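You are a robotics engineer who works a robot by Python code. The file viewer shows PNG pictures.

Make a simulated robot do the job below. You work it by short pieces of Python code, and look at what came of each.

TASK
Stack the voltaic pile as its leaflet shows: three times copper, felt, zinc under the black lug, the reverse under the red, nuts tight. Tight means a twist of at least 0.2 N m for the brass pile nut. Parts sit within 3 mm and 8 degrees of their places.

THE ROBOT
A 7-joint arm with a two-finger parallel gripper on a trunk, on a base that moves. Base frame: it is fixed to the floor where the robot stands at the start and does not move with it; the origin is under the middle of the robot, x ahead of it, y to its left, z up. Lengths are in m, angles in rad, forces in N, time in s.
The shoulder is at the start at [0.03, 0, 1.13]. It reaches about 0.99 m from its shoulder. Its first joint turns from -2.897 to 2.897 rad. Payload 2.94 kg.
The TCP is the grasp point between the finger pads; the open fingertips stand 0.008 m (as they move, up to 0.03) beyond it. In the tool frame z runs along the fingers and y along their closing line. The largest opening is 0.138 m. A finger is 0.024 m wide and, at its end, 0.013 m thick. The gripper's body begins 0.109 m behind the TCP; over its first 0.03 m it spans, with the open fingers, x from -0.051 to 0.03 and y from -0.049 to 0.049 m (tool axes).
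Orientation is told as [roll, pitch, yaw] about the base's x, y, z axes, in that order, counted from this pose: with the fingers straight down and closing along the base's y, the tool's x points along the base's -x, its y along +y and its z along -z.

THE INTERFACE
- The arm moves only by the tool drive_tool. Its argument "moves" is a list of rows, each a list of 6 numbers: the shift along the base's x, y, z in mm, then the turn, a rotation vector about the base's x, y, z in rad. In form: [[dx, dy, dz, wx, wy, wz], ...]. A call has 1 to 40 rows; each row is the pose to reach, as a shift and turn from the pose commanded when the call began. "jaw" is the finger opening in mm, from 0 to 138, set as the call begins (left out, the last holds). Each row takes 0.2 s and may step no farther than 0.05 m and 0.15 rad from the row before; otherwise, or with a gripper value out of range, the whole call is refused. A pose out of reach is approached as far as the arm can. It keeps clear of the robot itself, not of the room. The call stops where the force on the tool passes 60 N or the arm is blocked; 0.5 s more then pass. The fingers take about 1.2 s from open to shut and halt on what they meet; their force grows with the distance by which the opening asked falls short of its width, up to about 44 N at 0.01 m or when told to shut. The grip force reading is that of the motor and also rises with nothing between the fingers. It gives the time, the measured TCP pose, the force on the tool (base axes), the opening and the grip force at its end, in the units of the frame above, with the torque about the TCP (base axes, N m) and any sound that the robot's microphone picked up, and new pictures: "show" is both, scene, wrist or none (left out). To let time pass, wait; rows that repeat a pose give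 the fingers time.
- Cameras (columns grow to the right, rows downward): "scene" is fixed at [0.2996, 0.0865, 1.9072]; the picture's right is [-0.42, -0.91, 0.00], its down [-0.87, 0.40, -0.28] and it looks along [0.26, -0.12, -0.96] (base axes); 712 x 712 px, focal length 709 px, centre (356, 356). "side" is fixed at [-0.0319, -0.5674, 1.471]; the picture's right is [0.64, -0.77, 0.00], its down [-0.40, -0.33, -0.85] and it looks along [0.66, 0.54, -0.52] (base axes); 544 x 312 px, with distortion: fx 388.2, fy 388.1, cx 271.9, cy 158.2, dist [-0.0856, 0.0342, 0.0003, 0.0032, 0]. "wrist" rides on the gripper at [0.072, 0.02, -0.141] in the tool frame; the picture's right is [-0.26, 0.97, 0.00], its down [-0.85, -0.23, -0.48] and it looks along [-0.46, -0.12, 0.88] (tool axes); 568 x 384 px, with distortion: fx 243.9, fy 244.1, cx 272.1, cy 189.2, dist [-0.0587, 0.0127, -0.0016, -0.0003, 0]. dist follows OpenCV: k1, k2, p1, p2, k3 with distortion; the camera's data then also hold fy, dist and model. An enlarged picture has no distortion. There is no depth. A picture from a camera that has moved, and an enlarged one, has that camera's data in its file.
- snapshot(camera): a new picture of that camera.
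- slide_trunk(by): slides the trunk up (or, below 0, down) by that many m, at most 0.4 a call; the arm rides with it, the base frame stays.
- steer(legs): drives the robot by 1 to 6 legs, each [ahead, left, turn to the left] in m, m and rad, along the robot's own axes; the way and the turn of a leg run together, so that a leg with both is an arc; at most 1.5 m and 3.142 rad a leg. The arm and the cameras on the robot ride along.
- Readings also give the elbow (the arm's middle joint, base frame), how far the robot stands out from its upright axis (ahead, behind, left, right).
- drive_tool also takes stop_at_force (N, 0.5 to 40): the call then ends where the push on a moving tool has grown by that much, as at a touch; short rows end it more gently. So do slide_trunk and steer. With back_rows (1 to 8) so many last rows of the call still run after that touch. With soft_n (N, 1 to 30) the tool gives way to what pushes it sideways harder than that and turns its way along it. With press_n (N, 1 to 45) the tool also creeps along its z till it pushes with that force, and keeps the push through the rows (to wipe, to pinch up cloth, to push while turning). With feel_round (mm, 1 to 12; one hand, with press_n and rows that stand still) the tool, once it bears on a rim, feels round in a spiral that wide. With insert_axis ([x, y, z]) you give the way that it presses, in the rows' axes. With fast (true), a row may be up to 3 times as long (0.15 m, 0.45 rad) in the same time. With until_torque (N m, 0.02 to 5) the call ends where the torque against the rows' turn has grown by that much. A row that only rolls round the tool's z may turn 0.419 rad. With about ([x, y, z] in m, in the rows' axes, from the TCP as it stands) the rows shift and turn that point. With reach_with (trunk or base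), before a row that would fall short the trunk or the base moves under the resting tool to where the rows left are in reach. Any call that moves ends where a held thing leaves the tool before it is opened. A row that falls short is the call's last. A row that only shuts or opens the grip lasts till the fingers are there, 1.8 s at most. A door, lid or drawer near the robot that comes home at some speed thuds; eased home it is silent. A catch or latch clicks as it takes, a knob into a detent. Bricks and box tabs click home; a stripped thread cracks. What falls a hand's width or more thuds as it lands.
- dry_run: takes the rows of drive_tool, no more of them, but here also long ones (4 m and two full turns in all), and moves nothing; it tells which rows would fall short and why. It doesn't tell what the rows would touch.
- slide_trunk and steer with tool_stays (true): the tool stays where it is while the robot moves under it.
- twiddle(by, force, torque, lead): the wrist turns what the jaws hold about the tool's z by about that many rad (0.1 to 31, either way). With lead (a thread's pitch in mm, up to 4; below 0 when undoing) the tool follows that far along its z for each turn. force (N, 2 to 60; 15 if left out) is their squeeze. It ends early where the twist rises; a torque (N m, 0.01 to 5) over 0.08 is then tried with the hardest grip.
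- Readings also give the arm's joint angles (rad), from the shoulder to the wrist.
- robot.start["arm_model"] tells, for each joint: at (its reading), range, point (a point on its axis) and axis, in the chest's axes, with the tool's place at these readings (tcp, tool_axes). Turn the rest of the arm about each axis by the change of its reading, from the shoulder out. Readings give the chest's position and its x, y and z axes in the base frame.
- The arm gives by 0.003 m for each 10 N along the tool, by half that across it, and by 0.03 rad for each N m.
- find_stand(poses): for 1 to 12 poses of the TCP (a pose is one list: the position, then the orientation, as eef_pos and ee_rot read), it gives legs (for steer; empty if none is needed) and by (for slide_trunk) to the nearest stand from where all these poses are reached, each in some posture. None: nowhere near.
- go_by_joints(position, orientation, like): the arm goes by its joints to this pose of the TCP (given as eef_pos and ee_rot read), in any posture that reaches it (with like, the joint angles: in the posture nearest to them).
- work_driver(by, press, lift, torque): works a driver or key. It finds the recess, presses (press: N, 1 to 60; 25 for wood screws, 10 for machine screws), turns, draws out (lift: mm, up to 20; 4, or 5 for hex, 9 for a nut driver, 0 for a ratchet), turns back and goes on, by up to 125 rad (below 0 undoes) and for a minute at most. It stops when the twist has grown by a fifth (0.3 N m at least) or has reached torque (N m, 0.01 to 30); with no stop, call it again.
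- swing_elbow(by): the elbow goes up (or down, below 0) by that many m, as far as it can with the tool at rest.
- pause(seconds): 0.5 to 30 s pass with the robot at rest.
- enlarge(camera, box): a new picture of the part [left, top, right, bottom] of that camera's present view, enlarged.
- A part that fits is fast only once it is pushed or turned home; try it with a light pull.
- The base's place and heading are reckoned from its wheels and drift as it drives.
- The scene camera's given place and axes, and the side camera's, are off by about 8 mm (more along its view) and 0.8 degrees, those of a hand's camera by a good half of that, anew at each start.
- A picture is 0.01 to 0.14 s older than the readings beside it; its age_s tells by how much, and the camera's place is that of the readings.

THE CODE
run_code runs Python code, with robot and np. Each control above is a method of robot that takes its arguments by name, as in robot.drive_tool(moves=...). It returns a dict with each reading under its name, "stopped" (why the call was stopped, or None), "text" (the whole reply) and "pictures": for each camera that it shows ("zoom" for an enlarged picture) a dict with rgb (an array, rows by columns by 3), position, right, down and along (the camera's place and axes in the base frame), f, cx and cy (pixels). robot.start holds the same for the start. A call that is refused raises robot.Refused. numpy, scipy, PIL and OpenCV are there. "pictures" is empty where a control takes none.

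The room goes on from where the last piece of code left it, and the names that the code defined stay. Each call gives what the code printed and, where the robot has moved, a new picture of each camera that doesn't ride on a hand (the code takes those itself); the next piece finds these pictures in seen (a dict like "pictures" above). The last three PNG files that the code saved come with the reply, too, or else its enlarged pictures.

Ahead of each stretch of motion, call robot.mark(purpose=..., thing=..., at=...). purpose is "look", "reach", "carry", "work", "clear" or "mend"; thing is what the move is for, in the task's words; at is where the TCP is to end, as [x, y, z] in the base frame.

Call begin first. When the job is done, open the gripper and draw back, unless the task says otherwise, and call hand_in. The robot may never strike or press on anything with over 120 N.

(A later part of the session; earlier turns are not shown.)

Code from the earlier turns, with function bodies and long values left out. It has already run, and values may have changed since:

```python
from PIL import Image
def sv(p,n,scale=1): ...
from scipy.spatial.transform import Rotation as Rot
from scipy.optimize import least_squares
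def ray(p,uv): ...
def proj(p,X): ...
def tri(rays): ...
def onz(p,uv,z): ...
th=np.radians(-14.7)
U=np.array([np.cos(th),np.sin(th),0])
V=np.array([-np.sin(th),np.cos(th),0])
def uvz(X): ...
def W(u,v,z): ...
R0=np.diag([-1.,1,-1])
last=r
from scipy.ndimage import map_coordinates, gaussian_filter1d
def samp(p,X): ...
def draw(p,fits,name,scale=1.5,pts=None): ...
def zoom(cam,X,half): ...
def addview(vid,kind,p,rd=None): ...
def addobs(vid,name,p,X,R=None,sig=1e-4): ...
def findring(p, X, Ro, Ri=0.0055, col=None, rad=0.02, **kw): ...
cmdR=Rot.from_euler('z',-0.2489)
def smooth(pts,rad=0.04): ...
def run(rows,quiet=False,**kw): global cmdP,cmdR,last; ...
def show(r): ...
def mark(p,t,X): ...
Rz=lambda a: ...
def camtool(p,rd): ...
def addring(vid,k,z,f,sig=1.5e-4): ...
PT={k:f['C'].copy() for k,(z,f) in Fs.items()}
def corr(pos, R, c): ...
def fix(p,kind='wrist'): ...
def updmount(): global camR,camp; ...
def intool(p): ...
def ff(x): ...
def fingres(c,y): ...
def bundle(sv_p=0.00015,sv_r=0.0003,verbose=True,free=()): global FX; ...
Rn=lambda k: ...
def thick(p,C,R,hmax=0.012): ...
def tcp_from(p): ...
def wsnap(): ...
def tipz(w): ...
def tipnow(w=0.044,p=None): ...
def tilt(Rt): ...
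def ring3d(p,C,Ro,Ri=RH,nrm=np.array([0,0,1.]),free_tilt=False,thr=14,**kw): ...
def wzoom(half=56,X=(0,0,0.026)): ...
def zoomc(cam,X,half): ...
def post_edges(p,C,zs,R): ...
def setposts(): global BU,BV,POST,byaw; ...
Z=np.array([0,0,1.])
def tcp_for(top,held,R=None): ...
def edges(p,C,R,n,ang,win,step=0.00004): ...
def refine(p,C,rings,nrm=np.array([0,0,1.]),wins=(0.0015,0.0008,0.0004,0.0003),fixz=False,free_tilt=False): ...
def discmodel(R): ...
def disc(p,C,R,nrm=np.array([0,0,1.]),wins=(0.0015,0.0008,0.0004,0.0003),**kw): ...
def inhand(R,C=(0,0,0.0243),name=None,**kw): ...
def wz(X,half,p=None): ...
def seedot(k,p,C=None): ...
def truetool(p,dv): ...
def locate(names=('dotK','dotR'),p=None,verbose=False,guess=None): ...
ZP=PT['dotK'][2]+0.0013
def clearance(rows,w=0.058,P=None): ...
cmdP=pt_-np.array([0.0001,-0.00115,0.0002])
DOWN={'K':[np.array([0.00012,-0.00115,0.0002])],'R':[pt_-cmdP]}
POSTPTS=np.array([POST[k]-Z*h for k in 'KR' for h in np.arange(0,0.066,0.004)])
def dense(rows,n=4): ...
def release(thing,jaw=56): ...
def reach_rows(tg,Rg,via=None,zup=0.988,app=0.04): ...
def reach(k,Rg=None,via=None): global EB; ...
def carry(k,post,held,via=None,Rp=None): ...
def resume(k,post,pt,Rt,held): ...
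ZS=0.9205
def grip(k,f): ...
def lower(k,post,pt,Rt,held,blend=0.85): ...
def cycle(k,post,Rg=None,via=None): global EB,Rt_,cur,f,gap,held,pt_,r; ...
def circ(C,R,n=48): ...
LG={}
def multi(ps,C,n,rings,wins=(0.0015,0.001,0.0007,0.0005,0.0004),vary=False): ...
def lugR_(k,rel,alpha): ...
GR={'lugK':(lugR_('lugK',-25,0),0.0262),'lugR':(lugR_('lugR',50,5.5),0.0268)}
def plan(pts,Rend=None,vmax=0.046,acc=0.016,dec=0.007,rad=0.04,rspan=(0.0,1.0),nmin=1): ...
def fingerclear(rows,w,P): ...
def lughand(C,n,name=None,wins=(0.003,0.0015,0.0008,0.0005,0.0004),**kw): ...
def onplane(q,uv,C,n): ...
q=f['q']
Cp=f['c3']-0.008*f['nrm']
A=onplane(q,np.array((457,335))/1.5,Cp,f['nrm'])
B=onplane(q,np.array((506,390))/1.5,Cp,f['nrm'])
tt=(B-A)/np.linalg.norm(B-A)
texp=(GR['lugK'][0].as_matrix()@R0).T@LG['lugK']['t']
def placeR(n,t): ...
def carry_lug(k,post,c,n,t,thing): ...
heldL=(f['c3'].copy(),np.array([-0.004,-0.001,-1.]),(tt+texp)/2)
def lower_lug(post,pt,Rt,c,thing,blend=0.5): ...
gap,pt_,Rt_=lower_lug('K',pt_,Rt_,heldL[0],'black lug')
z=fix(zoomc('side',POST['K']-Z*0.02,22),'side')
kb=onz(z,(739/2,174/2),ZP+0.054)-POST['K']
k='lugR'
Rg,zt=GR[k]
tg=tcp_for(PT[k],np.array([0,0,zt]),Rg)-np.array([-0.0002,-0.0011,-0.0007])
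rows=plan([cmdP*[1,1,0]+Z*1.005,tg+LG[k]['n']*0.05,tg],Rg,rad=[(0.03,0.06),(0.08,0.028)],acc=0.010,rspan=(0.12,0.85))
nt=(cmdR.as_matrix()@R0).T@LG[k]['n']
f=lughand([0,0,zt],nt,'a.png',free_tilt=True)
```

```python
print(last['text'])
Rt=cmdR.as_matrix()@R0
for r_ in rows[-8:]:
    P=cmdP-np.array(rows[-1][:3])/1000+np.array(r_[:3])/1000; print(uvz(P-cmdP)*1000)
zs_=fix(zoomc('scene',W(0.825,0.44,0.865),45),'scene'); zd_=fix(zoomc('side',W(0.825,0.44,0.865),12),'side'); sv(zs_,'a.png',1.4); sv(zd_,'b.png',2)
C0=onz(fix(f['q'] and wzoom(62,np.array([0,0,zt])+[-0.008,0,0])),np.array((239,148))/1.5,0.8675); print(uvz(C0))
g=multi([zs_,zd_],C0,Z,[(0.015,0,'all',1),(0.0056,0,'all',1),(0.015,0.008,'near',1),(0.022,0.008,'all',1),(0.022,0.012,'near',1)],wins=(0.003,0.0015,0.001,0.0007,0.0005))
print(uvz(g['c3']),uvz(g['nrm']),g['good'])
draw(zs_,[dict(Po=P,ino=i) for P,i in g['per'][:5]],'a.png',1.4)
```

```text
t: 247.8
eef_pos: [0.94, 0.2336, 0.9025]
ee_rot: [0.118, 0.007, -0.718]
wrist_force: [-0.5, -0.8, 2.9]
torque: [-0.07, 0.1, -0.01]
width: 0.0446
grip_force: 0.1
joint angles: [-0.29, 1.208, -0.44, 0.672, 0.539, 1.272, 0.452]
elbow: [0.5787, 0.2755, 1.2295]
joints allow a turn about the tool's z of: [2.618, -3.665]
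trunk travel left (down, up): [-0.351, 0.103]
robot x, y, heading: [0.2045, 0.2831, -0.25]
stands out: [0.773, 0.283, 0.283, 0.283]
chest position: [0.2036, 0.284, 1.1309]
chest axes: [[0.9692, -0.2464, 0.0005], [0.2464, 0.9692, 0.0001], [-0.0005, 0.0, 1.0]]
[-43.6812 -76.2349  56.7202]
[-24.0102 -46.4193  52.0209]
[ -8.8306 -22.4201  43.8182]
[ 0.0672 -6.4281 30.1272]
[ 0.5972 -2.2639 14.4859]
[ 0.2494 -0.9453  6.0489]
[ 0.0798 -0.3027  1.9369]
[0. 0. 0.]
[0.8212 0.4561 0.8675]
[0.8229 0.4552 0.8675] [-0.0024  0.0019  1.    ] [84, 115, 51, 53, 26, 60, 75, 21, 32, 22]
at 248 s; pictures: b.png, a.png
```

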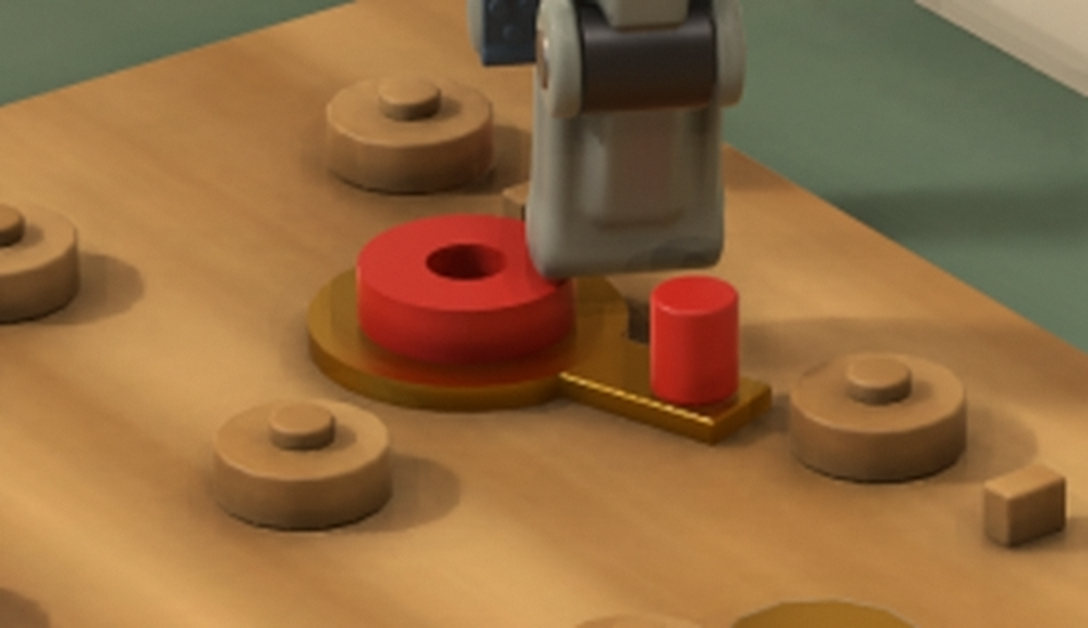

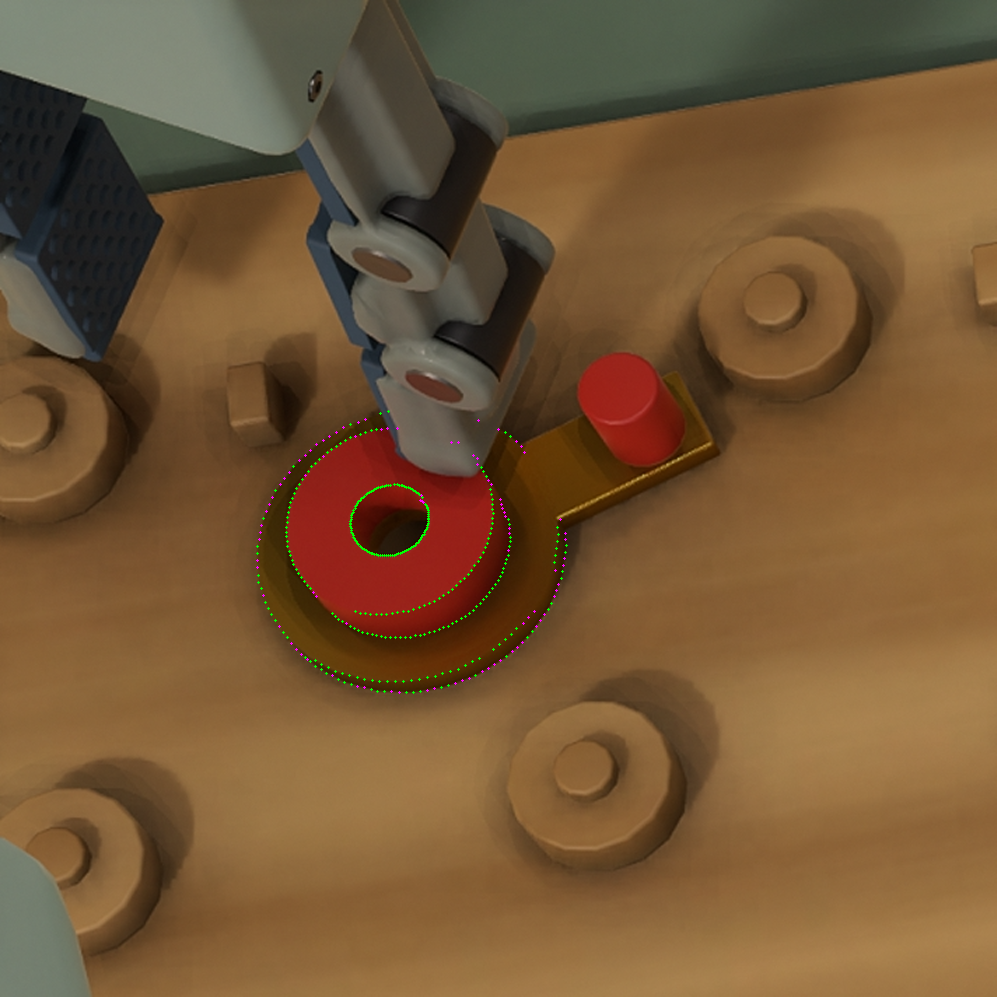

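```python
PT['lugR']=g['c3']; kb=onz(zs_,np.array((617,392))/1.4,0.8735); t=(kb-PT['lugR'])*[1,1,0]; print(np.linalg.norm(t),np.degrees(np.arctan2(t@V,t@U)))
LG['lugR']['t']=t/np.linalg.norm(t); LG['lugR']['n']=Z.copy()
blk=np.array([onz(zs_,np.array(u)/1.4,0.8635) for u in ((226,367),(264,361),(274,424),(236,430))]); print([uvz(b-PT['lugR'])*1000 for b in blk])
obs_=np.vstack([blk,circ(kb,0.006),circ(onz(zs_,np.array((583,770))/1.4,0.8665)*[1,1,0]+Z*0.8635,0.012),circ(onz(zs_,np.array((25,418))/1.4,0.8665)*[1,1,0]+Z*0.8635,0.012)])
for rel in (40,45,50,53,56,60):
    Rg=lugR_('lugR',rel,0); Q=(obs_-PT['lugR'])@(Rg.as_matrix()@R0); Q[:,1]=abs(Q[:,1])
    dd=np.linalg.norm(np.maximum(0,np.maximum(np.array([-.012,.014])-Q[:,:2],Q[:,:2]-np.array([.012,.036]))),axis=1)
    print(rel,np.degrees(Rg.as_euler('xyz')[2]-th),dd[:4].min()*1000,dd[4:52].min()*1000,dd[52:].min()*1000)
```

```text
0.037653082570965356 -72.39180143739496
[array([31.2377, 22.7412, -3.9506]), array([31.2126, 17.1751, -3.9506]), array([20.7175, 16.5223, -3.9506]), array([20.7454, 22.0742, -3.9506])]
40 -32.39180143739496 0.0 10.847932907990899 2.6291035049890636
45 -27.39180143739495 0.0 8.632477373391511 5.024677021589278
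50 -22.391801437394964 0.0 6.203087214083986 7.8384385500472264
53 -19.391801437394957 0.23933273142021616 4.670802770540606 9.283541452926682
56 -16.391801437394967 1.6727852435184498 3.0564258741742623 8.76701380293498
60 -12.391801437394976 3.5250945268015896 0.8342686403676071 8.092732864665715
at 248 s; pictures: none, as the robot has not moved
```

```python
for rel in (-30,-33,-36,-40):
    Rg=lugR_('lugR',rel,0); Q=(obs_-PT['lugR'])@(Rg.as_matrix()@R0); Q[:,1]=abs(Q[:,1])
    dd=np.linalg.norm(np.maximum(0,np.maximum(np.array([-.012,.014])-Q[:,:2],Q[:,:2]-np.array([.012,.036]))),axis=1)
    print(rel,np.degrees(Rg.as_euler('xyz')[2]-th),dd[:4].min()*1000,dd[4:52].min()*1000,dd[52:].min()*1000)
Rg=lugR_('lugR',-32,0); zt=0.0262
tg=tcp_for(PT['lugR'],np.array([0,0,zt]),Rg)-np.array([0.0,-0.0007,-0.0003])
rows=plan([cmdP+Z*0.026,tg+Z*0.032,tg],Rg,rad=[0.012,0.012],acc=0.006,dec=0.004,rspan=(0.16,0.82))
print(len(rows),np.round(rows,2)[:, [0,1,2,5]].tolist(),robot.dry_run(moves=rows)['text'])
mark('mend','red lug',tg); r=run(rows,stop_at_force=8)
nt=np.array([0,0,-1.])
f=lughand([0,0,zt],nt,'a.png',free_tilt=True); print(f['c3']*1000,f['nrm'],f['good'])
sv(zoomc('side',PT['lugR'],14),'b.png',2)
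```

```text
-30 -102.39180143739493 8.583233545139436 14.616253392134029 8.905155851935131
-33 -105.39180143739495 9.428473428796654 13.5785398461793 10.735907187355648
-36 -108.39180143739496 10.214979356260464 12.470717300448703 12.59536694430647
-40 -112.39180143739492 11.226468650842307 10.844086940751362 14.87869087119104
15 [[0.0, 0.0, 3.09, -0.0], [0.0, 0.0, 12.05, -0.0], [-1.1, -0.1, 20.09, -0.12], [-3.94, -0.37, 23.52, -0.26], [-8.15, -0.76, 25.01, -0.4], [-12.64, -1.18, 25.02, -0.54], [-17.13, -1.59, 24.68, -0.68], [-21.53, -2.0, 23.82, -0.82], [-25.42, -2.37, 21.6, -0.96], [-27.96, -2.6, 17.92, -1.1], [-28.95, -2.69, 13.53, -1.24], [-29.02, -2.7, 5.73, -1.36], [-29.02, -2.7, -2.49, -1.36], [-29.02, -2.7, -6.55, -1.36], [-29.02, -2.7, -8.24, -1.36]] every row is in reach
t=251.7 uvz=[0.8223 0.4541 0.8919] err_mm=[-0.9 -1.5 -2.1] rerr=[ 0.002 -0.001 -0.   ] F=[0.0, -0.4, 0.5] T=[0.0, 0.01, -0.03] w=0.0446 g=0.0 chest=1.131 stop=None {"joints allow a turn about the tool's z of": [1.222, -5.061]}
[ 1.0837 -1.072  25.1462] [-0.0051 -0.0057 -1.    ] [85, 106, 44, 28]
at 252 s; pictures: scene, side, a.png, b.png
```

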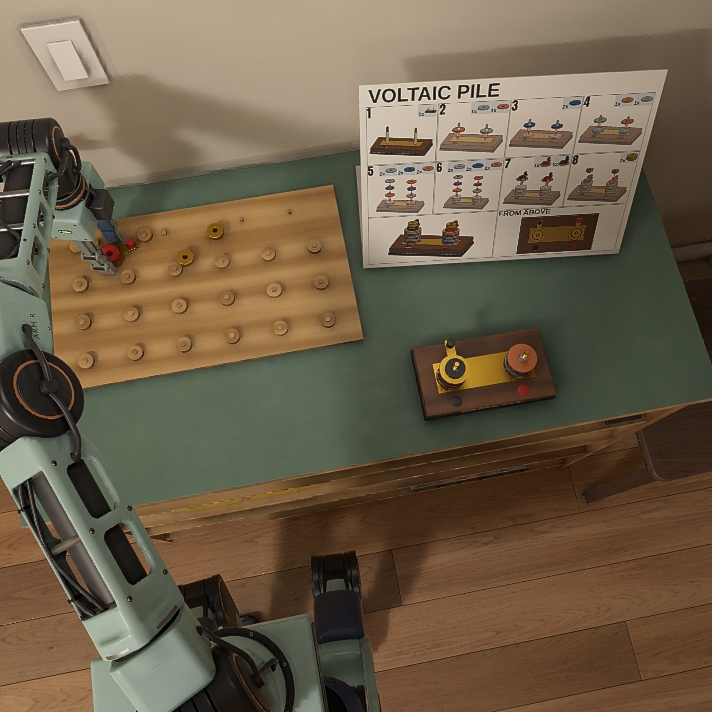

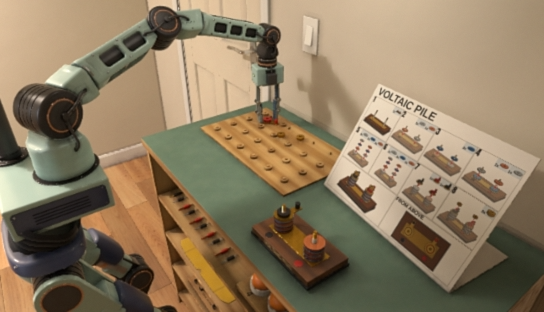

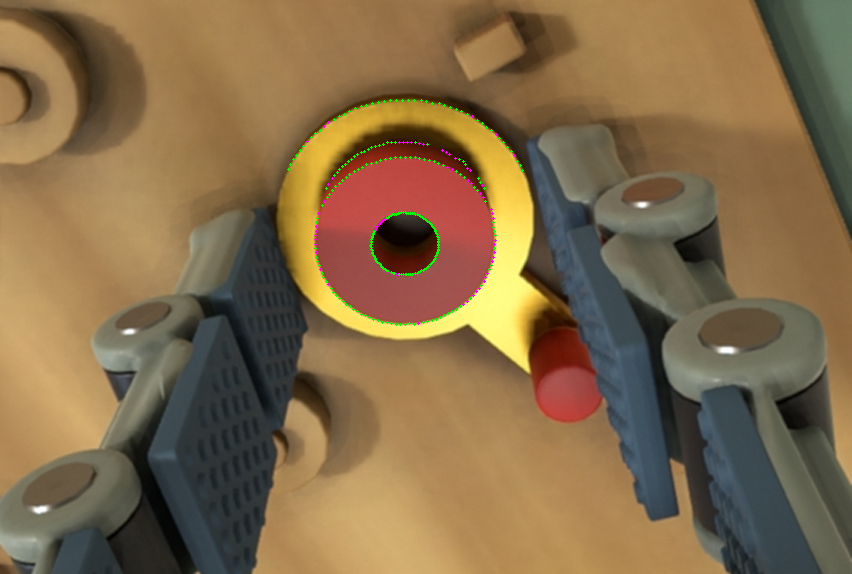

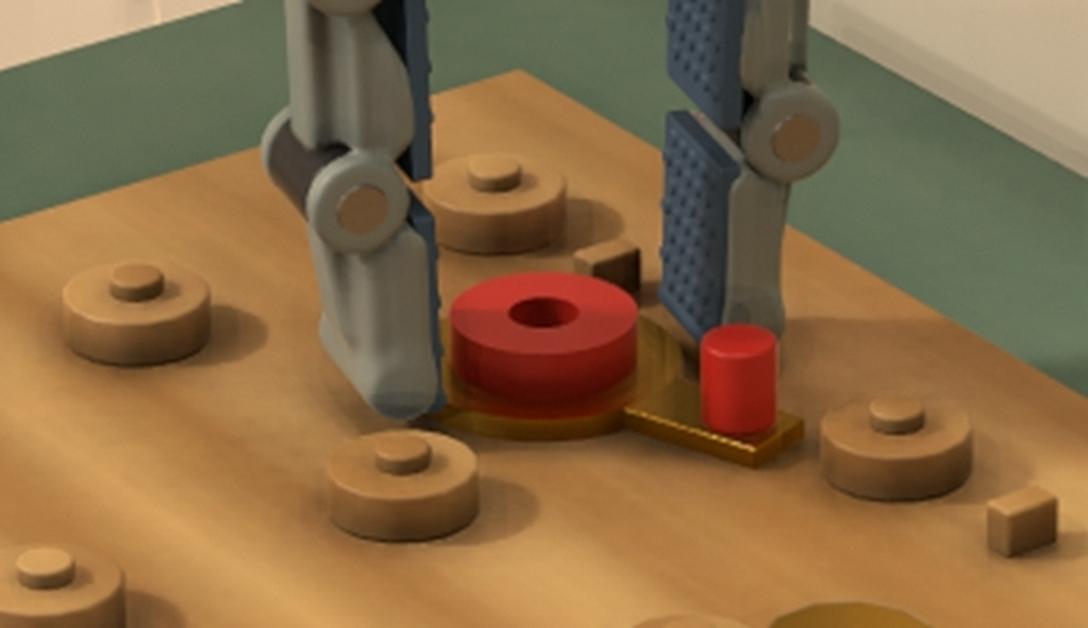

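```python
_,Rt=tcp_from(wsnap())
d=Rt@np.array([0.0006,-0.0006,-0.0007])*1000
mark('reach','red lug',cmdP+d/1000)
r=run([[*map(float,d),0,0,0]]*4,jaw=23)
f=lughand([0,0,0.0258],nt,'a.png',free_tilt=True); print(f['c3']*1000,f['nrm'],f['good'])
q=f['q']; Cp=f['c3']-0.008*f['nrm']
def tail_dir(q,Cp,n,t0):
    e=np.cross(n,t0); e/=np.linalg.norm(e); out=[]
    for sg in (1,-1):
        ss=np.arange(0.003,0.011,0.00005); ls=np.arange(0.023,0.0305,0.001)
        I=samp(q,Cp+ls[:,None,None]*t0+sg*ss[None,:,None]*e); G=np.linalg.norm(np.gradient(gaussian_filter1d(I,2,axis=1),axis=1),axis=2)
        out.append(ss[G.argmax(1)])
    return out,e
texp=(cmdR.as_matrix()@R0).T@LG['lugR']['t']; o_,e_=tail_dir(q,Cp,f['nrm'],texp); print(o_[0]*1000,o_[1]*1000,texp,e_)
```

```text
t=252.5 uvz=[0.8217 0.4557 0.8934] err_mm=[-0.9 -0.7 -1.3] rerr=[ 0.002 -0.001 -0.   ] F=[0.6, -0.3, 0.3] T=[-0.01, 0.01, -0.02] w=0.0294 g=23.4 chest=1.131 stop=None {'mean force': [-0.18, 0.28, -0.12], "joints allow a turn about the tool's z of": [1.222, -5.061]}
[ 0.0401 -0.1515 25.8303] [-0.004   0.0012 -1.    ] [66, 120, 29, 37]
[8.75 8.45 8.15 7.85 7.8  7.3  7.   7.2 ] [6.25 6.2  6.2  6.2  6.15 6.2  6.15 6.1 ] [-0.848   0.5299 -0.    ] [ 0.5299  0.848  -0.0011]
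at 253 s; pictures: scene, side, a.png
```

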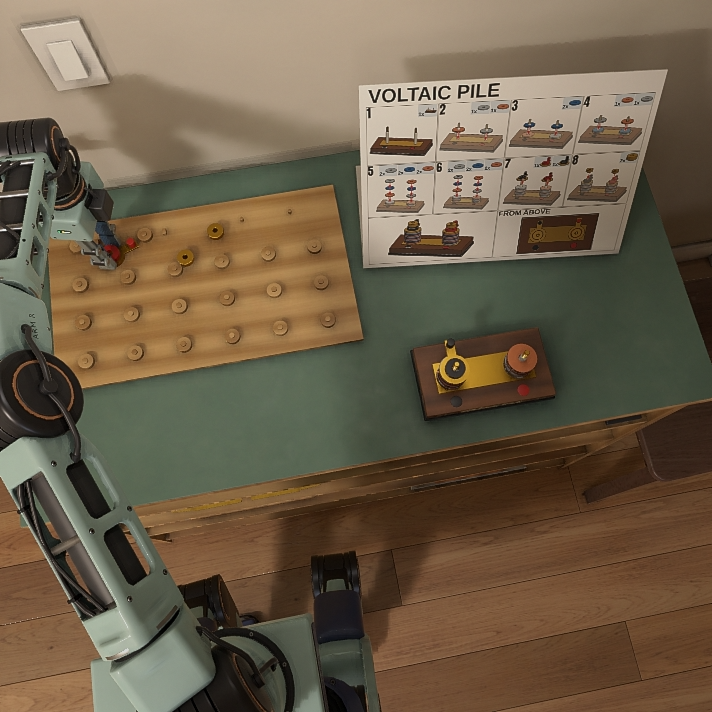

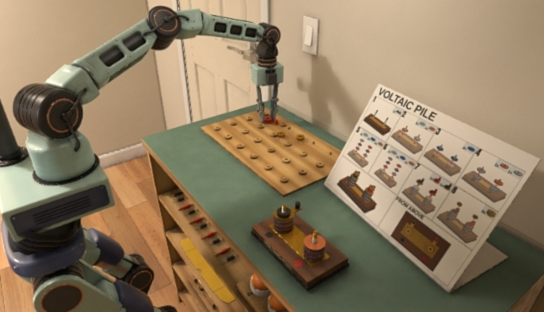

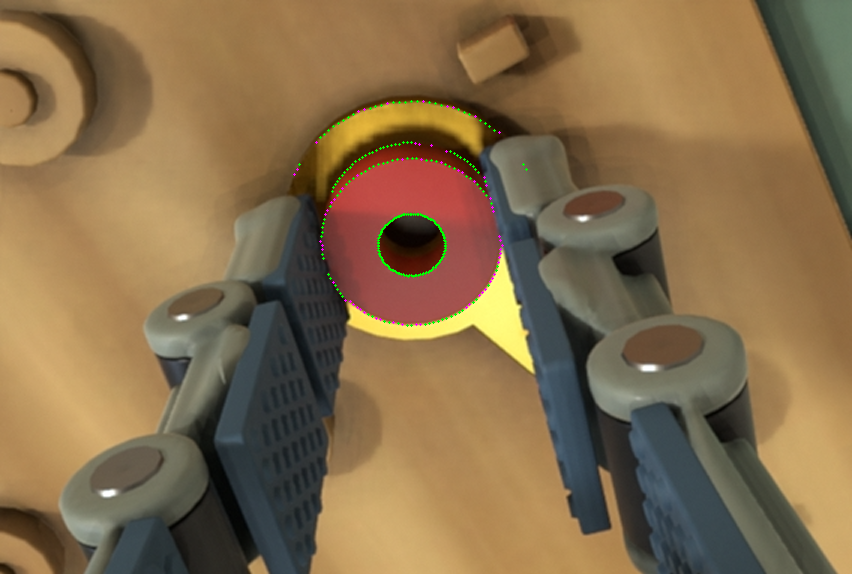

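```python
def carry_lug(k,post,c,n,t,thing):
    Rp=placeR(n,t); tg=tcp_for(POST[post]+Z*0.018,c,Rp)-np.mean(DOWN[post][-4:],0)
    rows=plan([cmdP+LG[k]['n']*0.11,tg+Z*0.036,tg],Rp,rad=[(0.08,0.10),(0.07,0.028)],acc=0.006,vmax=0.042,rspan=(0.08,0.85))
    print(len(rows),np.degrees(Rp.as_euler('xyz')),clearance(dense(rows),w=0.06),robot.dry_run(moves=rows)['text'])
    m=9
    for r_ in dense(rows):
        pt=cmdP+r_[:3]/1000; Q=(POSTPTS-pt)@((Rot.from_rotvec(r_[3:])*cmdR).as_matrix()@R0)-c
        hgt=-(Q@n); rad=np.linalg.norm(Q+hgt[:,None]*n,axis=1); m=min(m,np.hypot(np.maximum(0,rad-0.05),np.maximum(0,hgt-0.012)).min())
    print('posts',m); assert m>0.004 and clearance(dense(rows),w=0.06)[0]>0.03
    mark('carry',thing,tg); r=run(rows); return r
heldL=(f['c3'].copy(),np.array([-0.003,0,-1.]),texp+0.008*e_)
r=carry_lug('lugR','R',*heldL,'red lug')
pt_,Rt_=locate(verbose=True); f=lughand(heldL[0],heldL[1],'a.png',wins=(0.0015,0.001,0.0006,0.0004,0.0004),free_tilt=True); print(f['c3']*1000,f['nrm'],f['good'],Rt_@f['nrm'])
print('lug-post',uvz(pt_+Rt_@heldL[0]-POST['R'])*1000,'tcp-cmd',(pt_-cmdP)*1000,tilt(Rt_),np.mean(DOWN['R'][-4:],0))
sv(zoomc('side',POST['R'],22),'b.png',2)
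```

```text
26 [  0.      -0.1719 -47.6946] (np.float64(0.1239), (61, 0)) every row is in reach
posts 0.006000080999817737
t=257.9 uvz=[ 0.5211 -0.1449  0.9827] err_mm=[ 1.  -1.8 -1. ] rerr=[-0.004 -0.002 -0.002] F=[0.1, 0.1, -0.3] T=[0.01, -0.01, -0.04] w=0.0294 g=22.9 chest=1.1297 stop=None {"joints allow a turn about the tool's z of": [3.84, -3.142]}
   dotK [77] True
   dotR [117] True
   dv [ 0.5401 -0.0214 -2.0072 -0.2875  0.0245 -2.1691] res [ 0.4  0.1 -0.4 -0.1]
[-0.1451 -0.2272 26.3391] [ 0.0067 -0.0066 -1.    ] [67, 60, 34, 47] [-0.0152  0.0075  0.9999]
lug-post [ 1.3043 -0.2491 18.4199] tcp-cmd [ 0.5972 -1.5427  0.4192] [-0.0047 -0.0038 -0.0035] [-0.0005 -0.0011  0.    ]
at 258 s; pictures: scene, side, a.png, b.png
```

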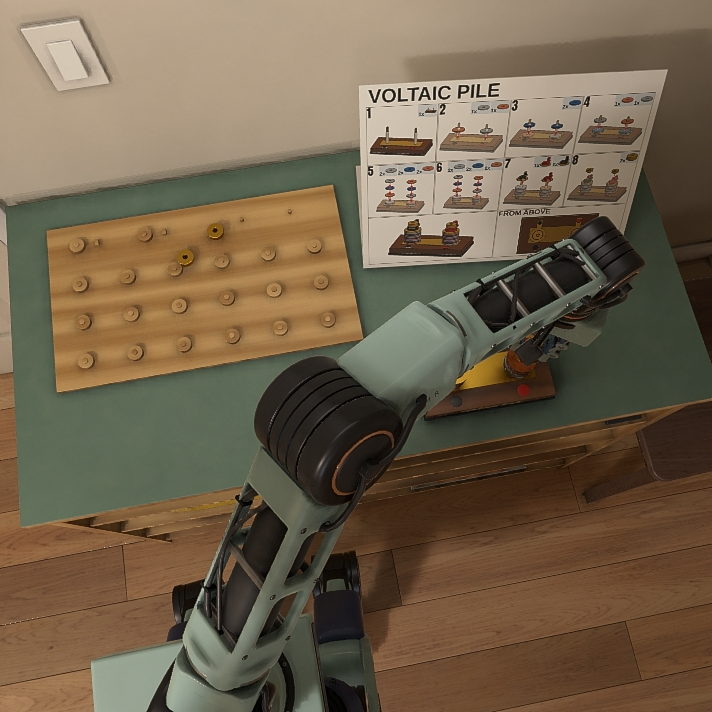

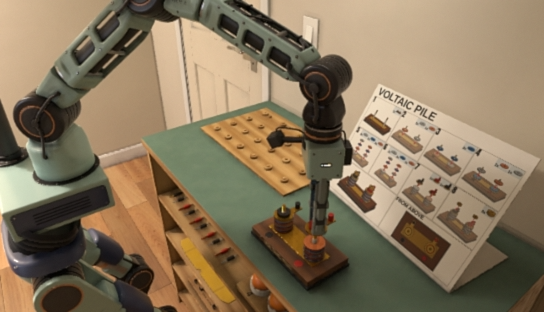

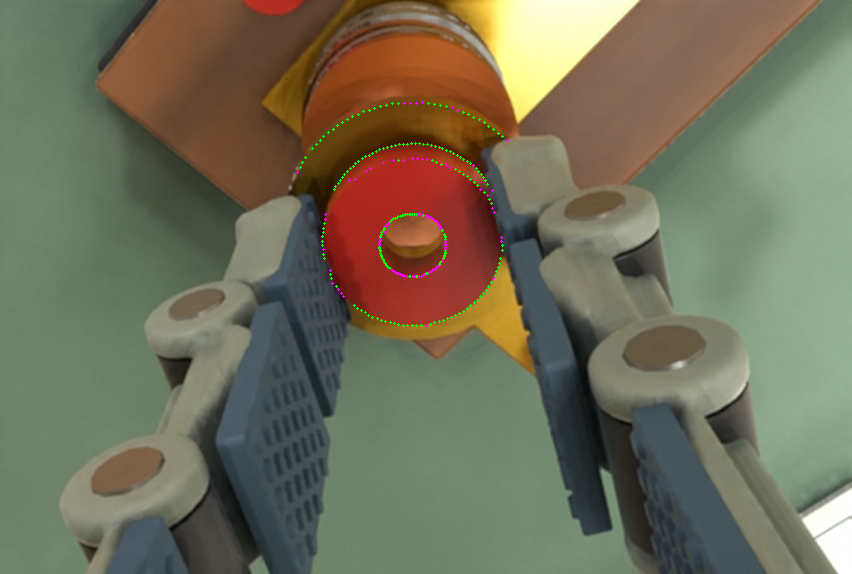

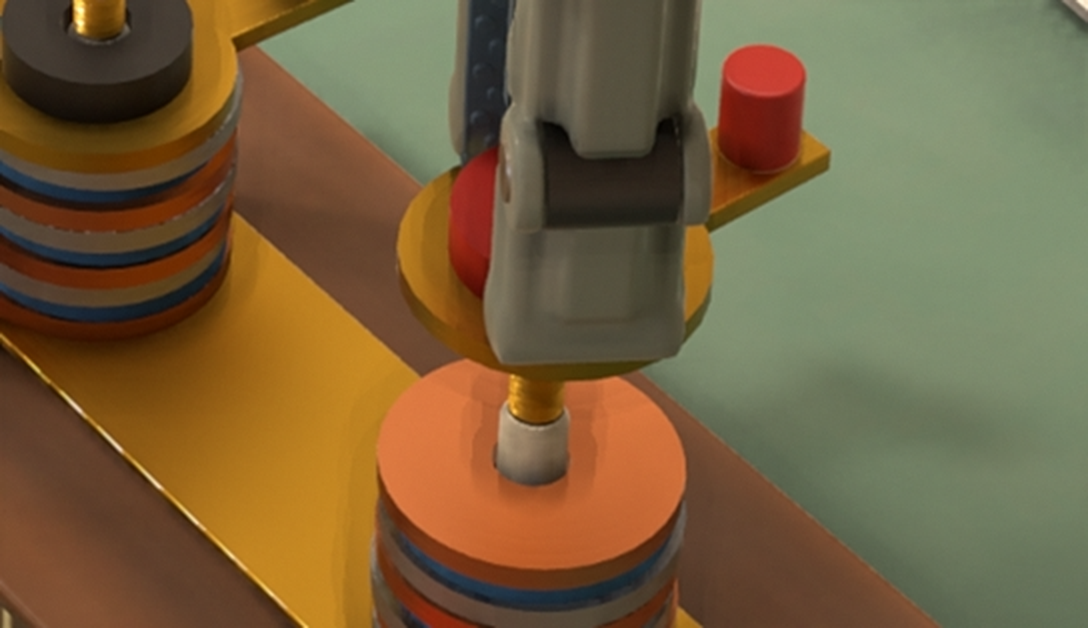

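```python
gap,pt_,Rt_=lower_lug('R',pt_,Rt_,heldL[0],'red lug',blend=0.8)
z=fix(zoomc('side',POST['R']-Z*0.02,22),'side'); sv(z,'b.png',2)
```

```text
corr -0.32 0.21 [ -1.5  -5.9 -10.3 -14.6 -19.  -23.4 -26.4 -29.4 -32.4 -33.9]
t=260.2 uvz=[ 0.5194 -0.1436  0.9491] err_mm=[ 0.  -0.3 -0.8] rerr=[-0.004 -0.002 -0.002] F=[0.2, -0.5, 0.2] T=[0.02, -0.02, 0.0] w=0.0294 g=23.1 chest=1.1297 stop=None {"joints allow a turn about the tool's z of": [4.014, -3.142]}
lug-post uvz [ -0.6385  -0.3014 -16.0146] tcp-cmd [-0.9563 -1.3583 -0.1521] gap 0.15 [-0.0028 -0.0029 -0.0036]
at 260 s; pictures: scene, side, c.png, b.png
```

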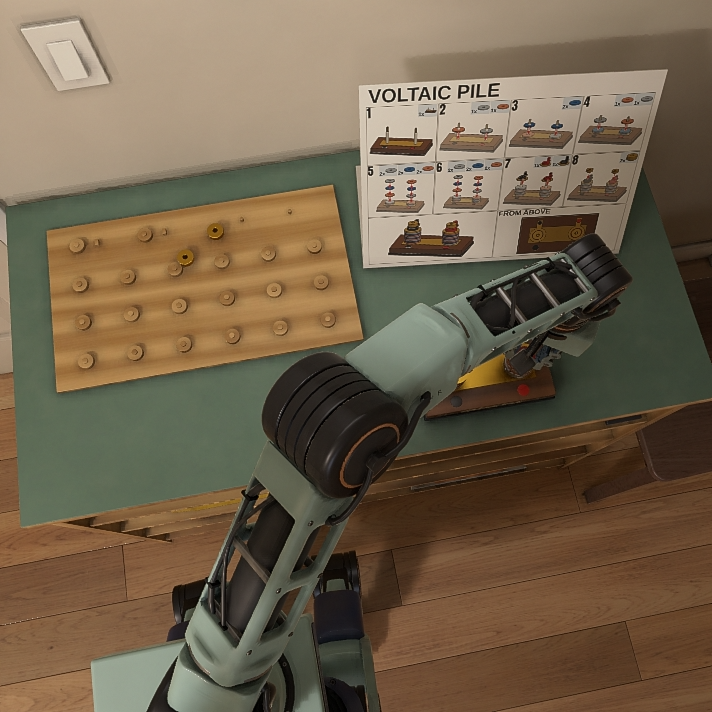

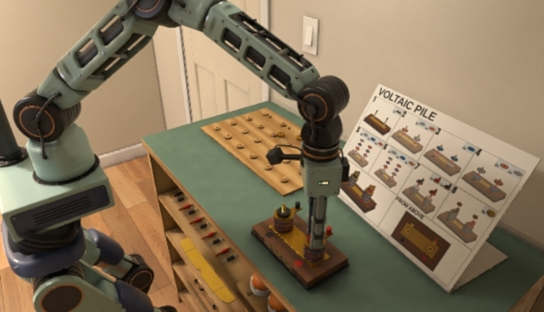

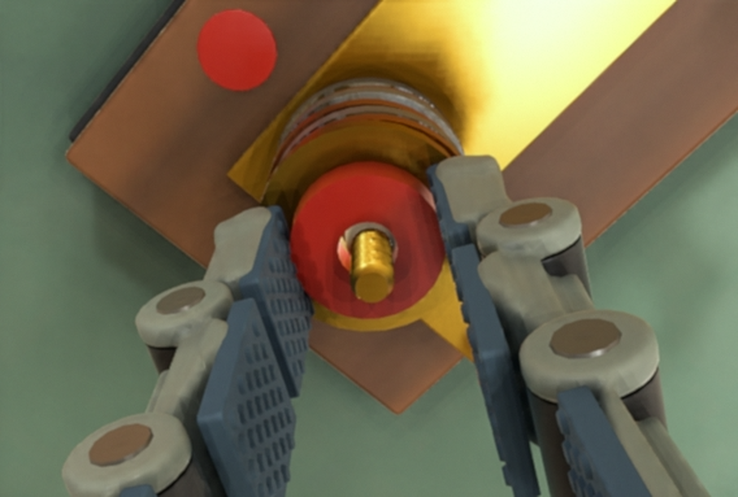

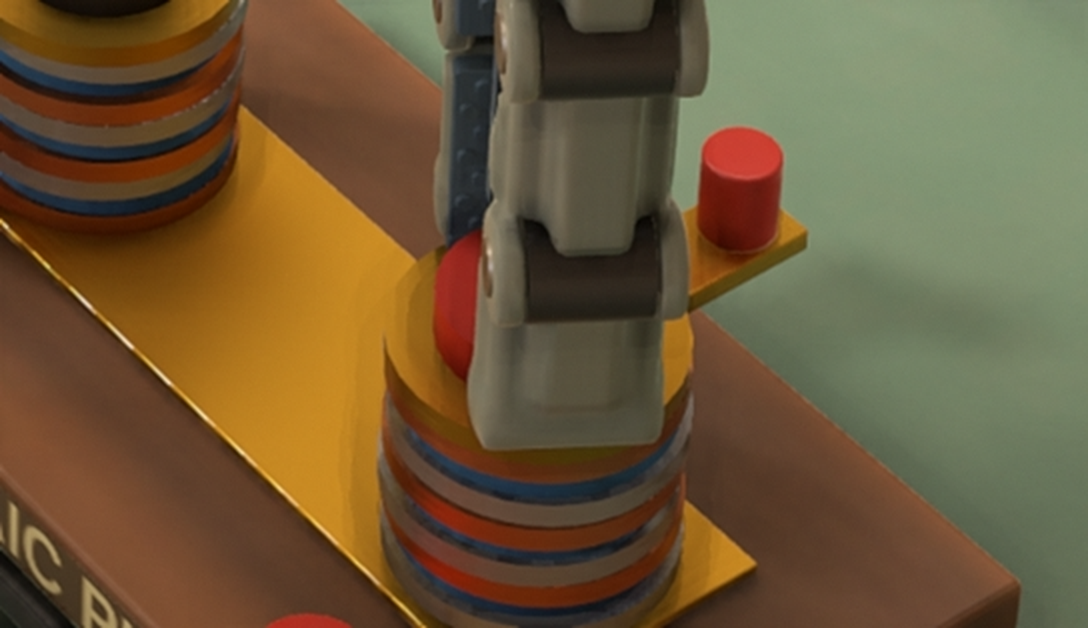

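```python
kb=onz(z,(742/2,149/2),ZP+0.054)-POST['R']; print('knob',kb@BU,kb@BV,np.degrees(np.arctan2(kb@BV,kb@BU)))
NS={};ND={}
for k,X in (('nut1',W(0.795,0.336,0.868)),('nut2',W(0.8333,0.2818,0.868))):
    NS[k]=fix(zoomc('scene',X,30),'scene'); ND[k]=fix(zoomc('side',X-Z*0.004,8),'side')
sv(NS['nut1'],'a.png',1.2)
im=np.hstack([ND['nut1']['rgb'][:,120:420],ND['nut2']['rgb'][:,120:420]]); Image.fromarray(im).resize((1200,628),Image.LANCZOS).save('b.png')
zp=fix(wz(POST['K']-Z*0.008,14)); sv(zp,'c.png',2)
```

```text
knob 0.038328861773508825 0.0012030237077132538 1.797746051553102
at 260 s; pictures: a.png, b.png, c.png
```

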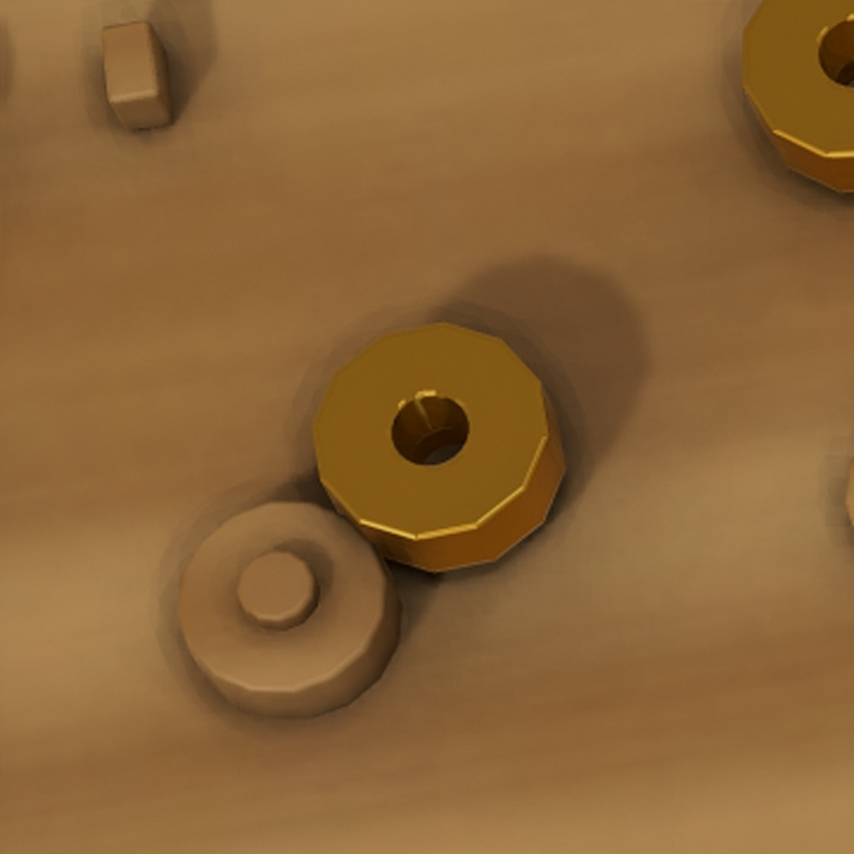

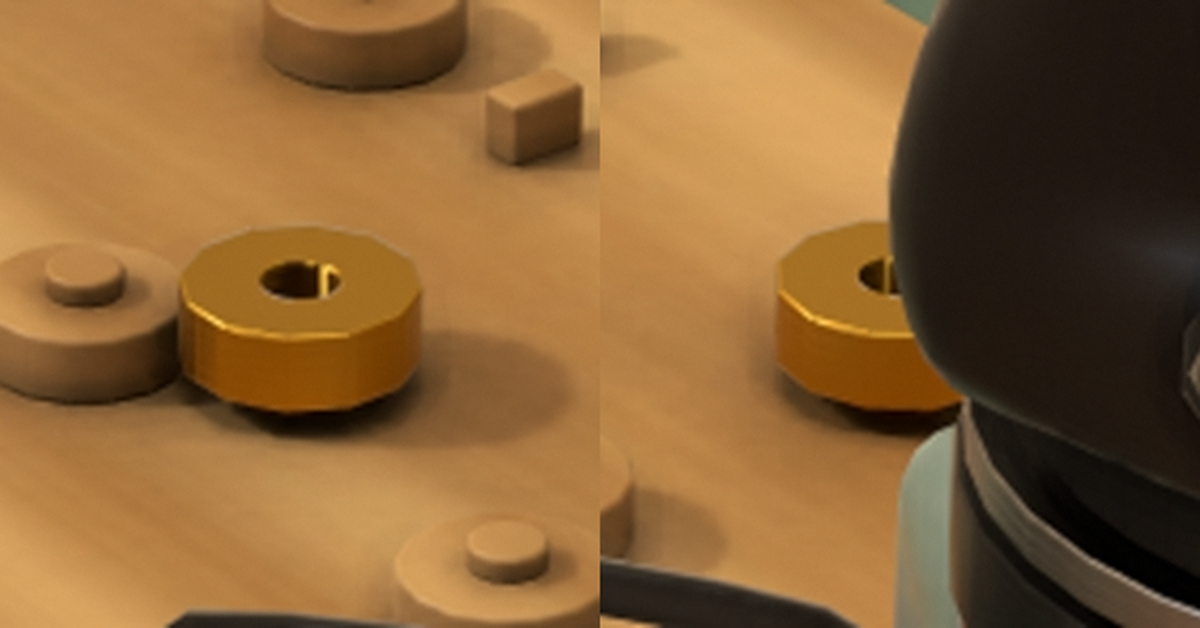

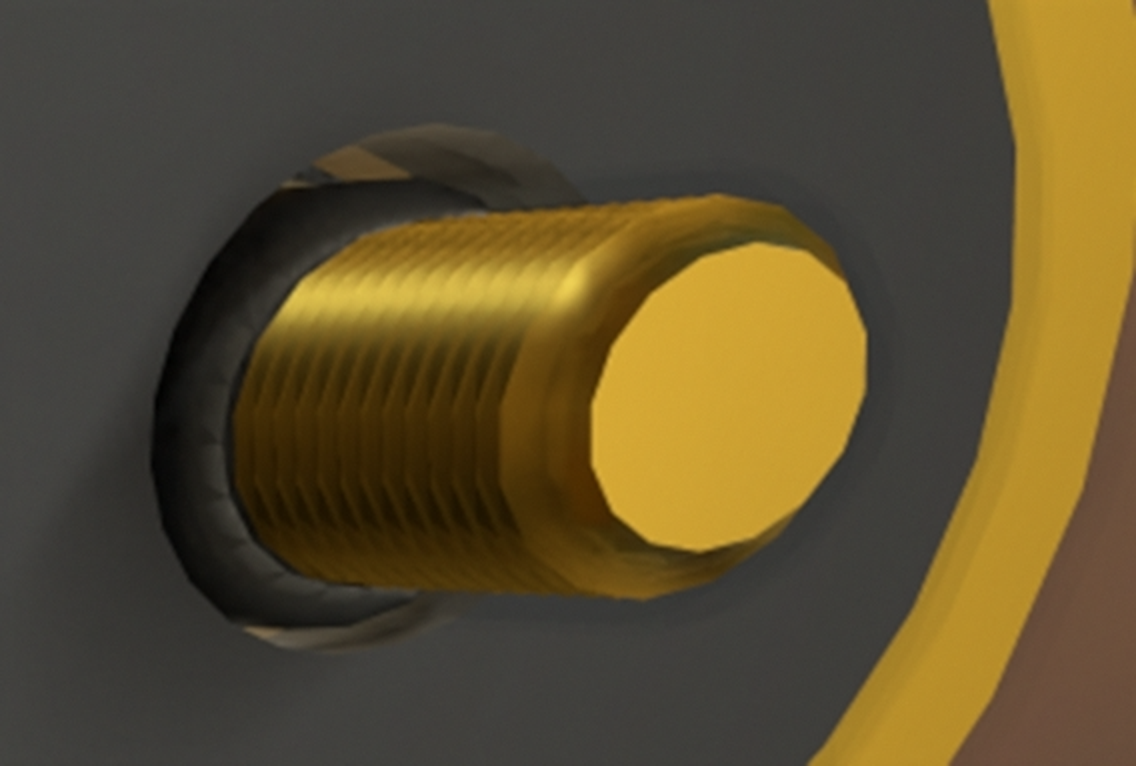

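```python
C=onz(zp,(728/2,397/2),POST['K'][2]); o=zp['position']; a0=np.arctan2(*(o-C)[[1,0]])
hs=np.arange(0.003,0.018,0.00002)
for da in (-0.35,0.35):
    I=samp(zp,C+0.004*np.array([np.cos(a0+da),np.sin(a0+da),0])-hs[:,None]*Z)[:,0]; I=I-gaussian_filter1d(I,50)
    ps=np.arange(0.0007,0.003,0.00001); A=[abs(np.sum(I*np.exp(2j*np.pi*hs/p_))) for p_ in ps]; print('pitch',ps[np.argmax(A)])
def poly(p,C,Rf,ph=None,n=np.array([0,0,1.]),fixz=True,wins=(0.0015,0.0008,0.0005,0.0003),hb=0.0088):
    """12-gon top outline: far half at the top, near half at the body's lower edge, plus the hole"""
    C=np.array(C,float); o=np.array(p['position']); e1=np.cross([0,1.,0],n); e1/=np.linalg.norm(e1); e2=np.cross(n,e1)
    a0=np.arctan2((o-C)@e2,(o-C)@e1)
    def rad(a,ph,Rf): return Rf/np.cos((a-ph+np.pi/12)%(np.pi/6)-np.pi/12)
    for win in wins:
        Pf=edges(p,C,Rf*1.012,n,a0+np.pi+np.linspace(-1.45,1.45,90),win+0.0003)[0]
        Pn=edges(p,C-hb*n,Rf*1.012,n,a0+np.linspace(-1.2,1.2,70),win+0.0003)[0]
        Ph=edges(p,C,RN,n,np.linspace(0,2*np.pi,60,endpoint=False),win)[0]
        def res(x):
            c=C+x[:3]; out=[]
            for P,h,kind in ((Pf,0,0),(Pn,hb+x[5],0),(Ph,0,1)):
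                cc=c-h*n; d=P-o; X=o+d*(((cc-o)@n)/(d@n))[:,None]-cc; rr=np.linalg.norm(X,axis=1)
                out.append((rr-(rad(np.arctan2(X@e2,X@e1),x[3],Rf+x[4]) if kind==0 else RN+x[6]))/(0.00005 if kind==0 else 0.0001))
            return np.r_[np.concatenate(out),x[:3]@n/(1e-6 if fixz else 0.002),x[4]/(0.0005 if fixz else 1e-6),x[5]/(0.0005 if fixz else 0.00005),x[6]/0.0003]
        best=min((least_squares(res,[0,0,0,p0,0,0,0],loss='cauchy',x_scale=[1e-3]*3+[0.1]+[1e-3]*3) for p0 in ([ph] if (ph is not None and win!=wins[0]) else np.radians([0,10,20]))),key=lambda s:s.cost)
        x=best.x; C=C+x[:3]; ph=x[3]; Rf+=x[4]; hb+=x[5]
    good=np.abs(best.fun[:-4])<2
    return dict(c3=C,ph=ph,dirn=np.cos(ph)*e1+np.sin(ph)*e2,Rf=Rf,hb=hb,Rh=RN+x[6],Po=np.vstack([Pf,Pn,Ph]),ino=good,good=[int(g.sum()) for g in np.split(good,[len(Pf),len(Pf)+len(Pn)])])
RN=0.0043
X,e=tri([ray(NS['nut1'],np.array((430,429))/1.2),ray(ND['nut1'],np.array((301/2+120,280/2)))]); print(uvz(X),e); PT['nut1']=X
PT['nut2']=onz(NS['nut2'],proj(NS['nut2'],W(0.8333,0.2818,0.868))[0],X[2])
NF={}
for k,nm in (('nut1','a.png'),('nut2','b.png')):
    g=poly(NS[k],PT[k],0.0129); NF[k]=g; PT[k]=g['c3']; print(k,uvz(g['c3']),'flat normal rel u',(np.degrees(g['ph']-th))%30,g['Rf'],g['hb'],g['Rh'],g['good']); draw(NS[k],[g],nm,1.2)
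ped=onz(NS['nut1'],np.array((276,588))/1.2,0.8665); print(uvz(ped-PT['nut1'])*1000)
```

```text
pitch 0.0012600000000000016
pitch 0.0012500000000000015
[0.7944 0.3356 0.8687] [np.float64(1.2406984179638225e-05), np.float64(1.2406984179821845e-05)]
nut1 [0.7941 0.3355 0.8687] flat normal rel u 1.7445898518695306 0.013026450424199093 0.008966123941940045 0.00433737468015629 [76, 66, 59]
nut2 [0.8325 0.2822 0.8687] flat normal rel u 22.787998808418465 0.013043813695035612 0.008977872085602906 0.0043462300524367715 [87, 69, 60]
[-15.0562  19.7125  -2.1735]
at 260 s; pictures: a.png, b.png
```

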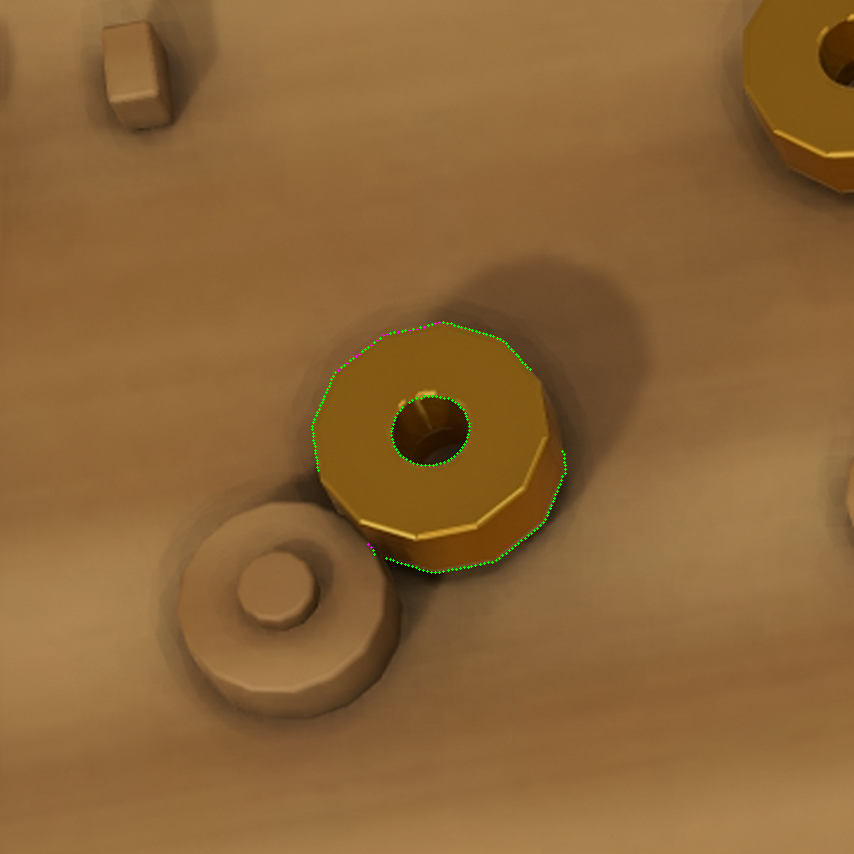

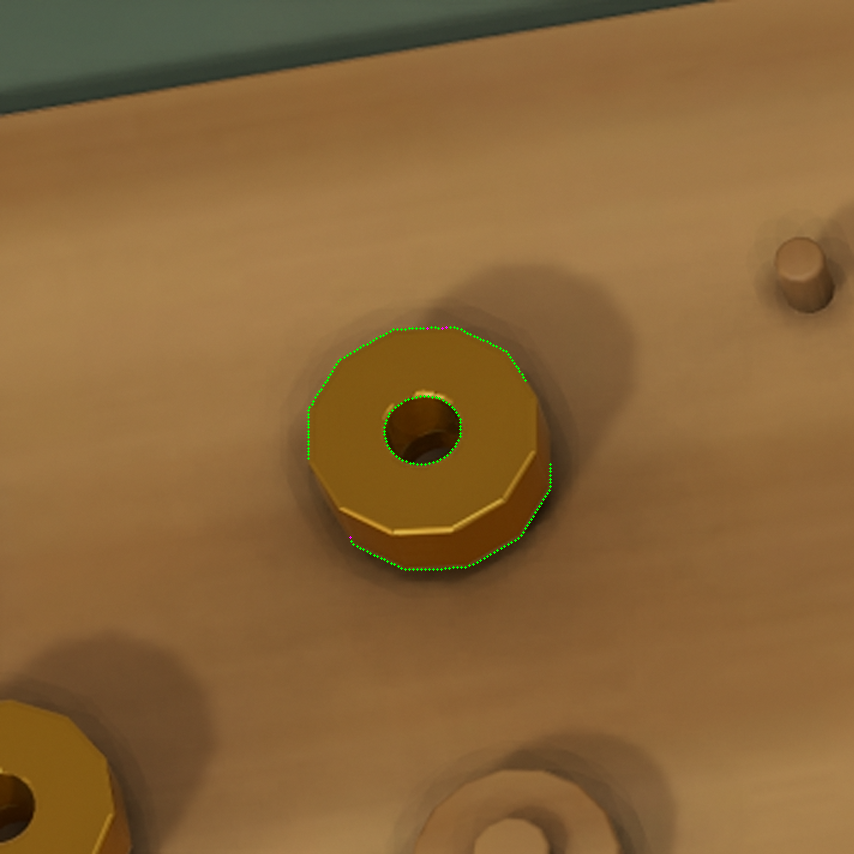

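```python
ZN=0.0270
def reach_nut(k,yaw_rel,w):
    Rg=Rz(th+np.radians(yaw_rel)); tg=tcp_for(PT[k],np.array([0,0,ZN]),Rg)-np.array([-0.0002,-0.0011,-0.0009])
    rows=plan([cmdP*[1,1,0]+Z*1.008,tg+Z*0.075,tg],Rg,rad=[(0.03,0.06),(0.08,0.04)],acc=0.010,dec=0.004,vmax=0.042,rspan=(0.12,0.8))
    print(len(rows),clearance(dense(rows)),fingerclear(rows,w,POSTPTS),robot.dry_run(moves=rows)['text'])
    assert fingerclear(rows,w,POSTPTS)>0.010 and clearance(dense(rows))[0]>0.025
    return rows,tg
def nuthand(C,name=None,fixz=False,wins=(0.002,0.001,0.0005,0.0003)):
    z=wzoom(34,np.array(C)); q=intool(z); g=poly(q,C,0.01302,n=np.array([0,0,-1.]),fixz=fixz,wins=wins,hb=0.00897)
    if name: draw(q,[g],name)
    return g
rows,tg=reach_nut('nut1',-58.3,0.044)
release('red lug',jaw=44)
mark('reach','brass pile nut',tg); r=run(rows)
g=nuthand([0,0,ZN],'a.png'); print(g['c3']*1000,np.degrees(g['ph'])%30,g['good'])
sv(zoomc('side',PT['nut1'],12),'b.png',2); zb2=fix(zoomc('scene',POST['K']-V*0.05-Z*0.03,62),'scene'); sv(zb2,'c.png',1.2)
```

```text
24 (np.float64(0.1052), (38, 0)) 0.0198 every row is in reach
t=265.9 uvz=[0.7947 0.3363 0.8964] err_mm=[ 0.6 -0.5 -0.2] rerr=[-0.002  0.004 -0.001] F=[-0.4, 0.2, -0.1] T=[0.0, -0.02, 0.0] w=0.0438 g=0.0 chest=1.1306 stop=None {"joints allow a turn about the tool's z of": [2.443, -4.363]}
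[-3.138  -1.2494 36.5525] 0.13256621962750095 [88, 16, 31]
at 266 s; pictures: scene, side, a.png, b.png, c.png
```

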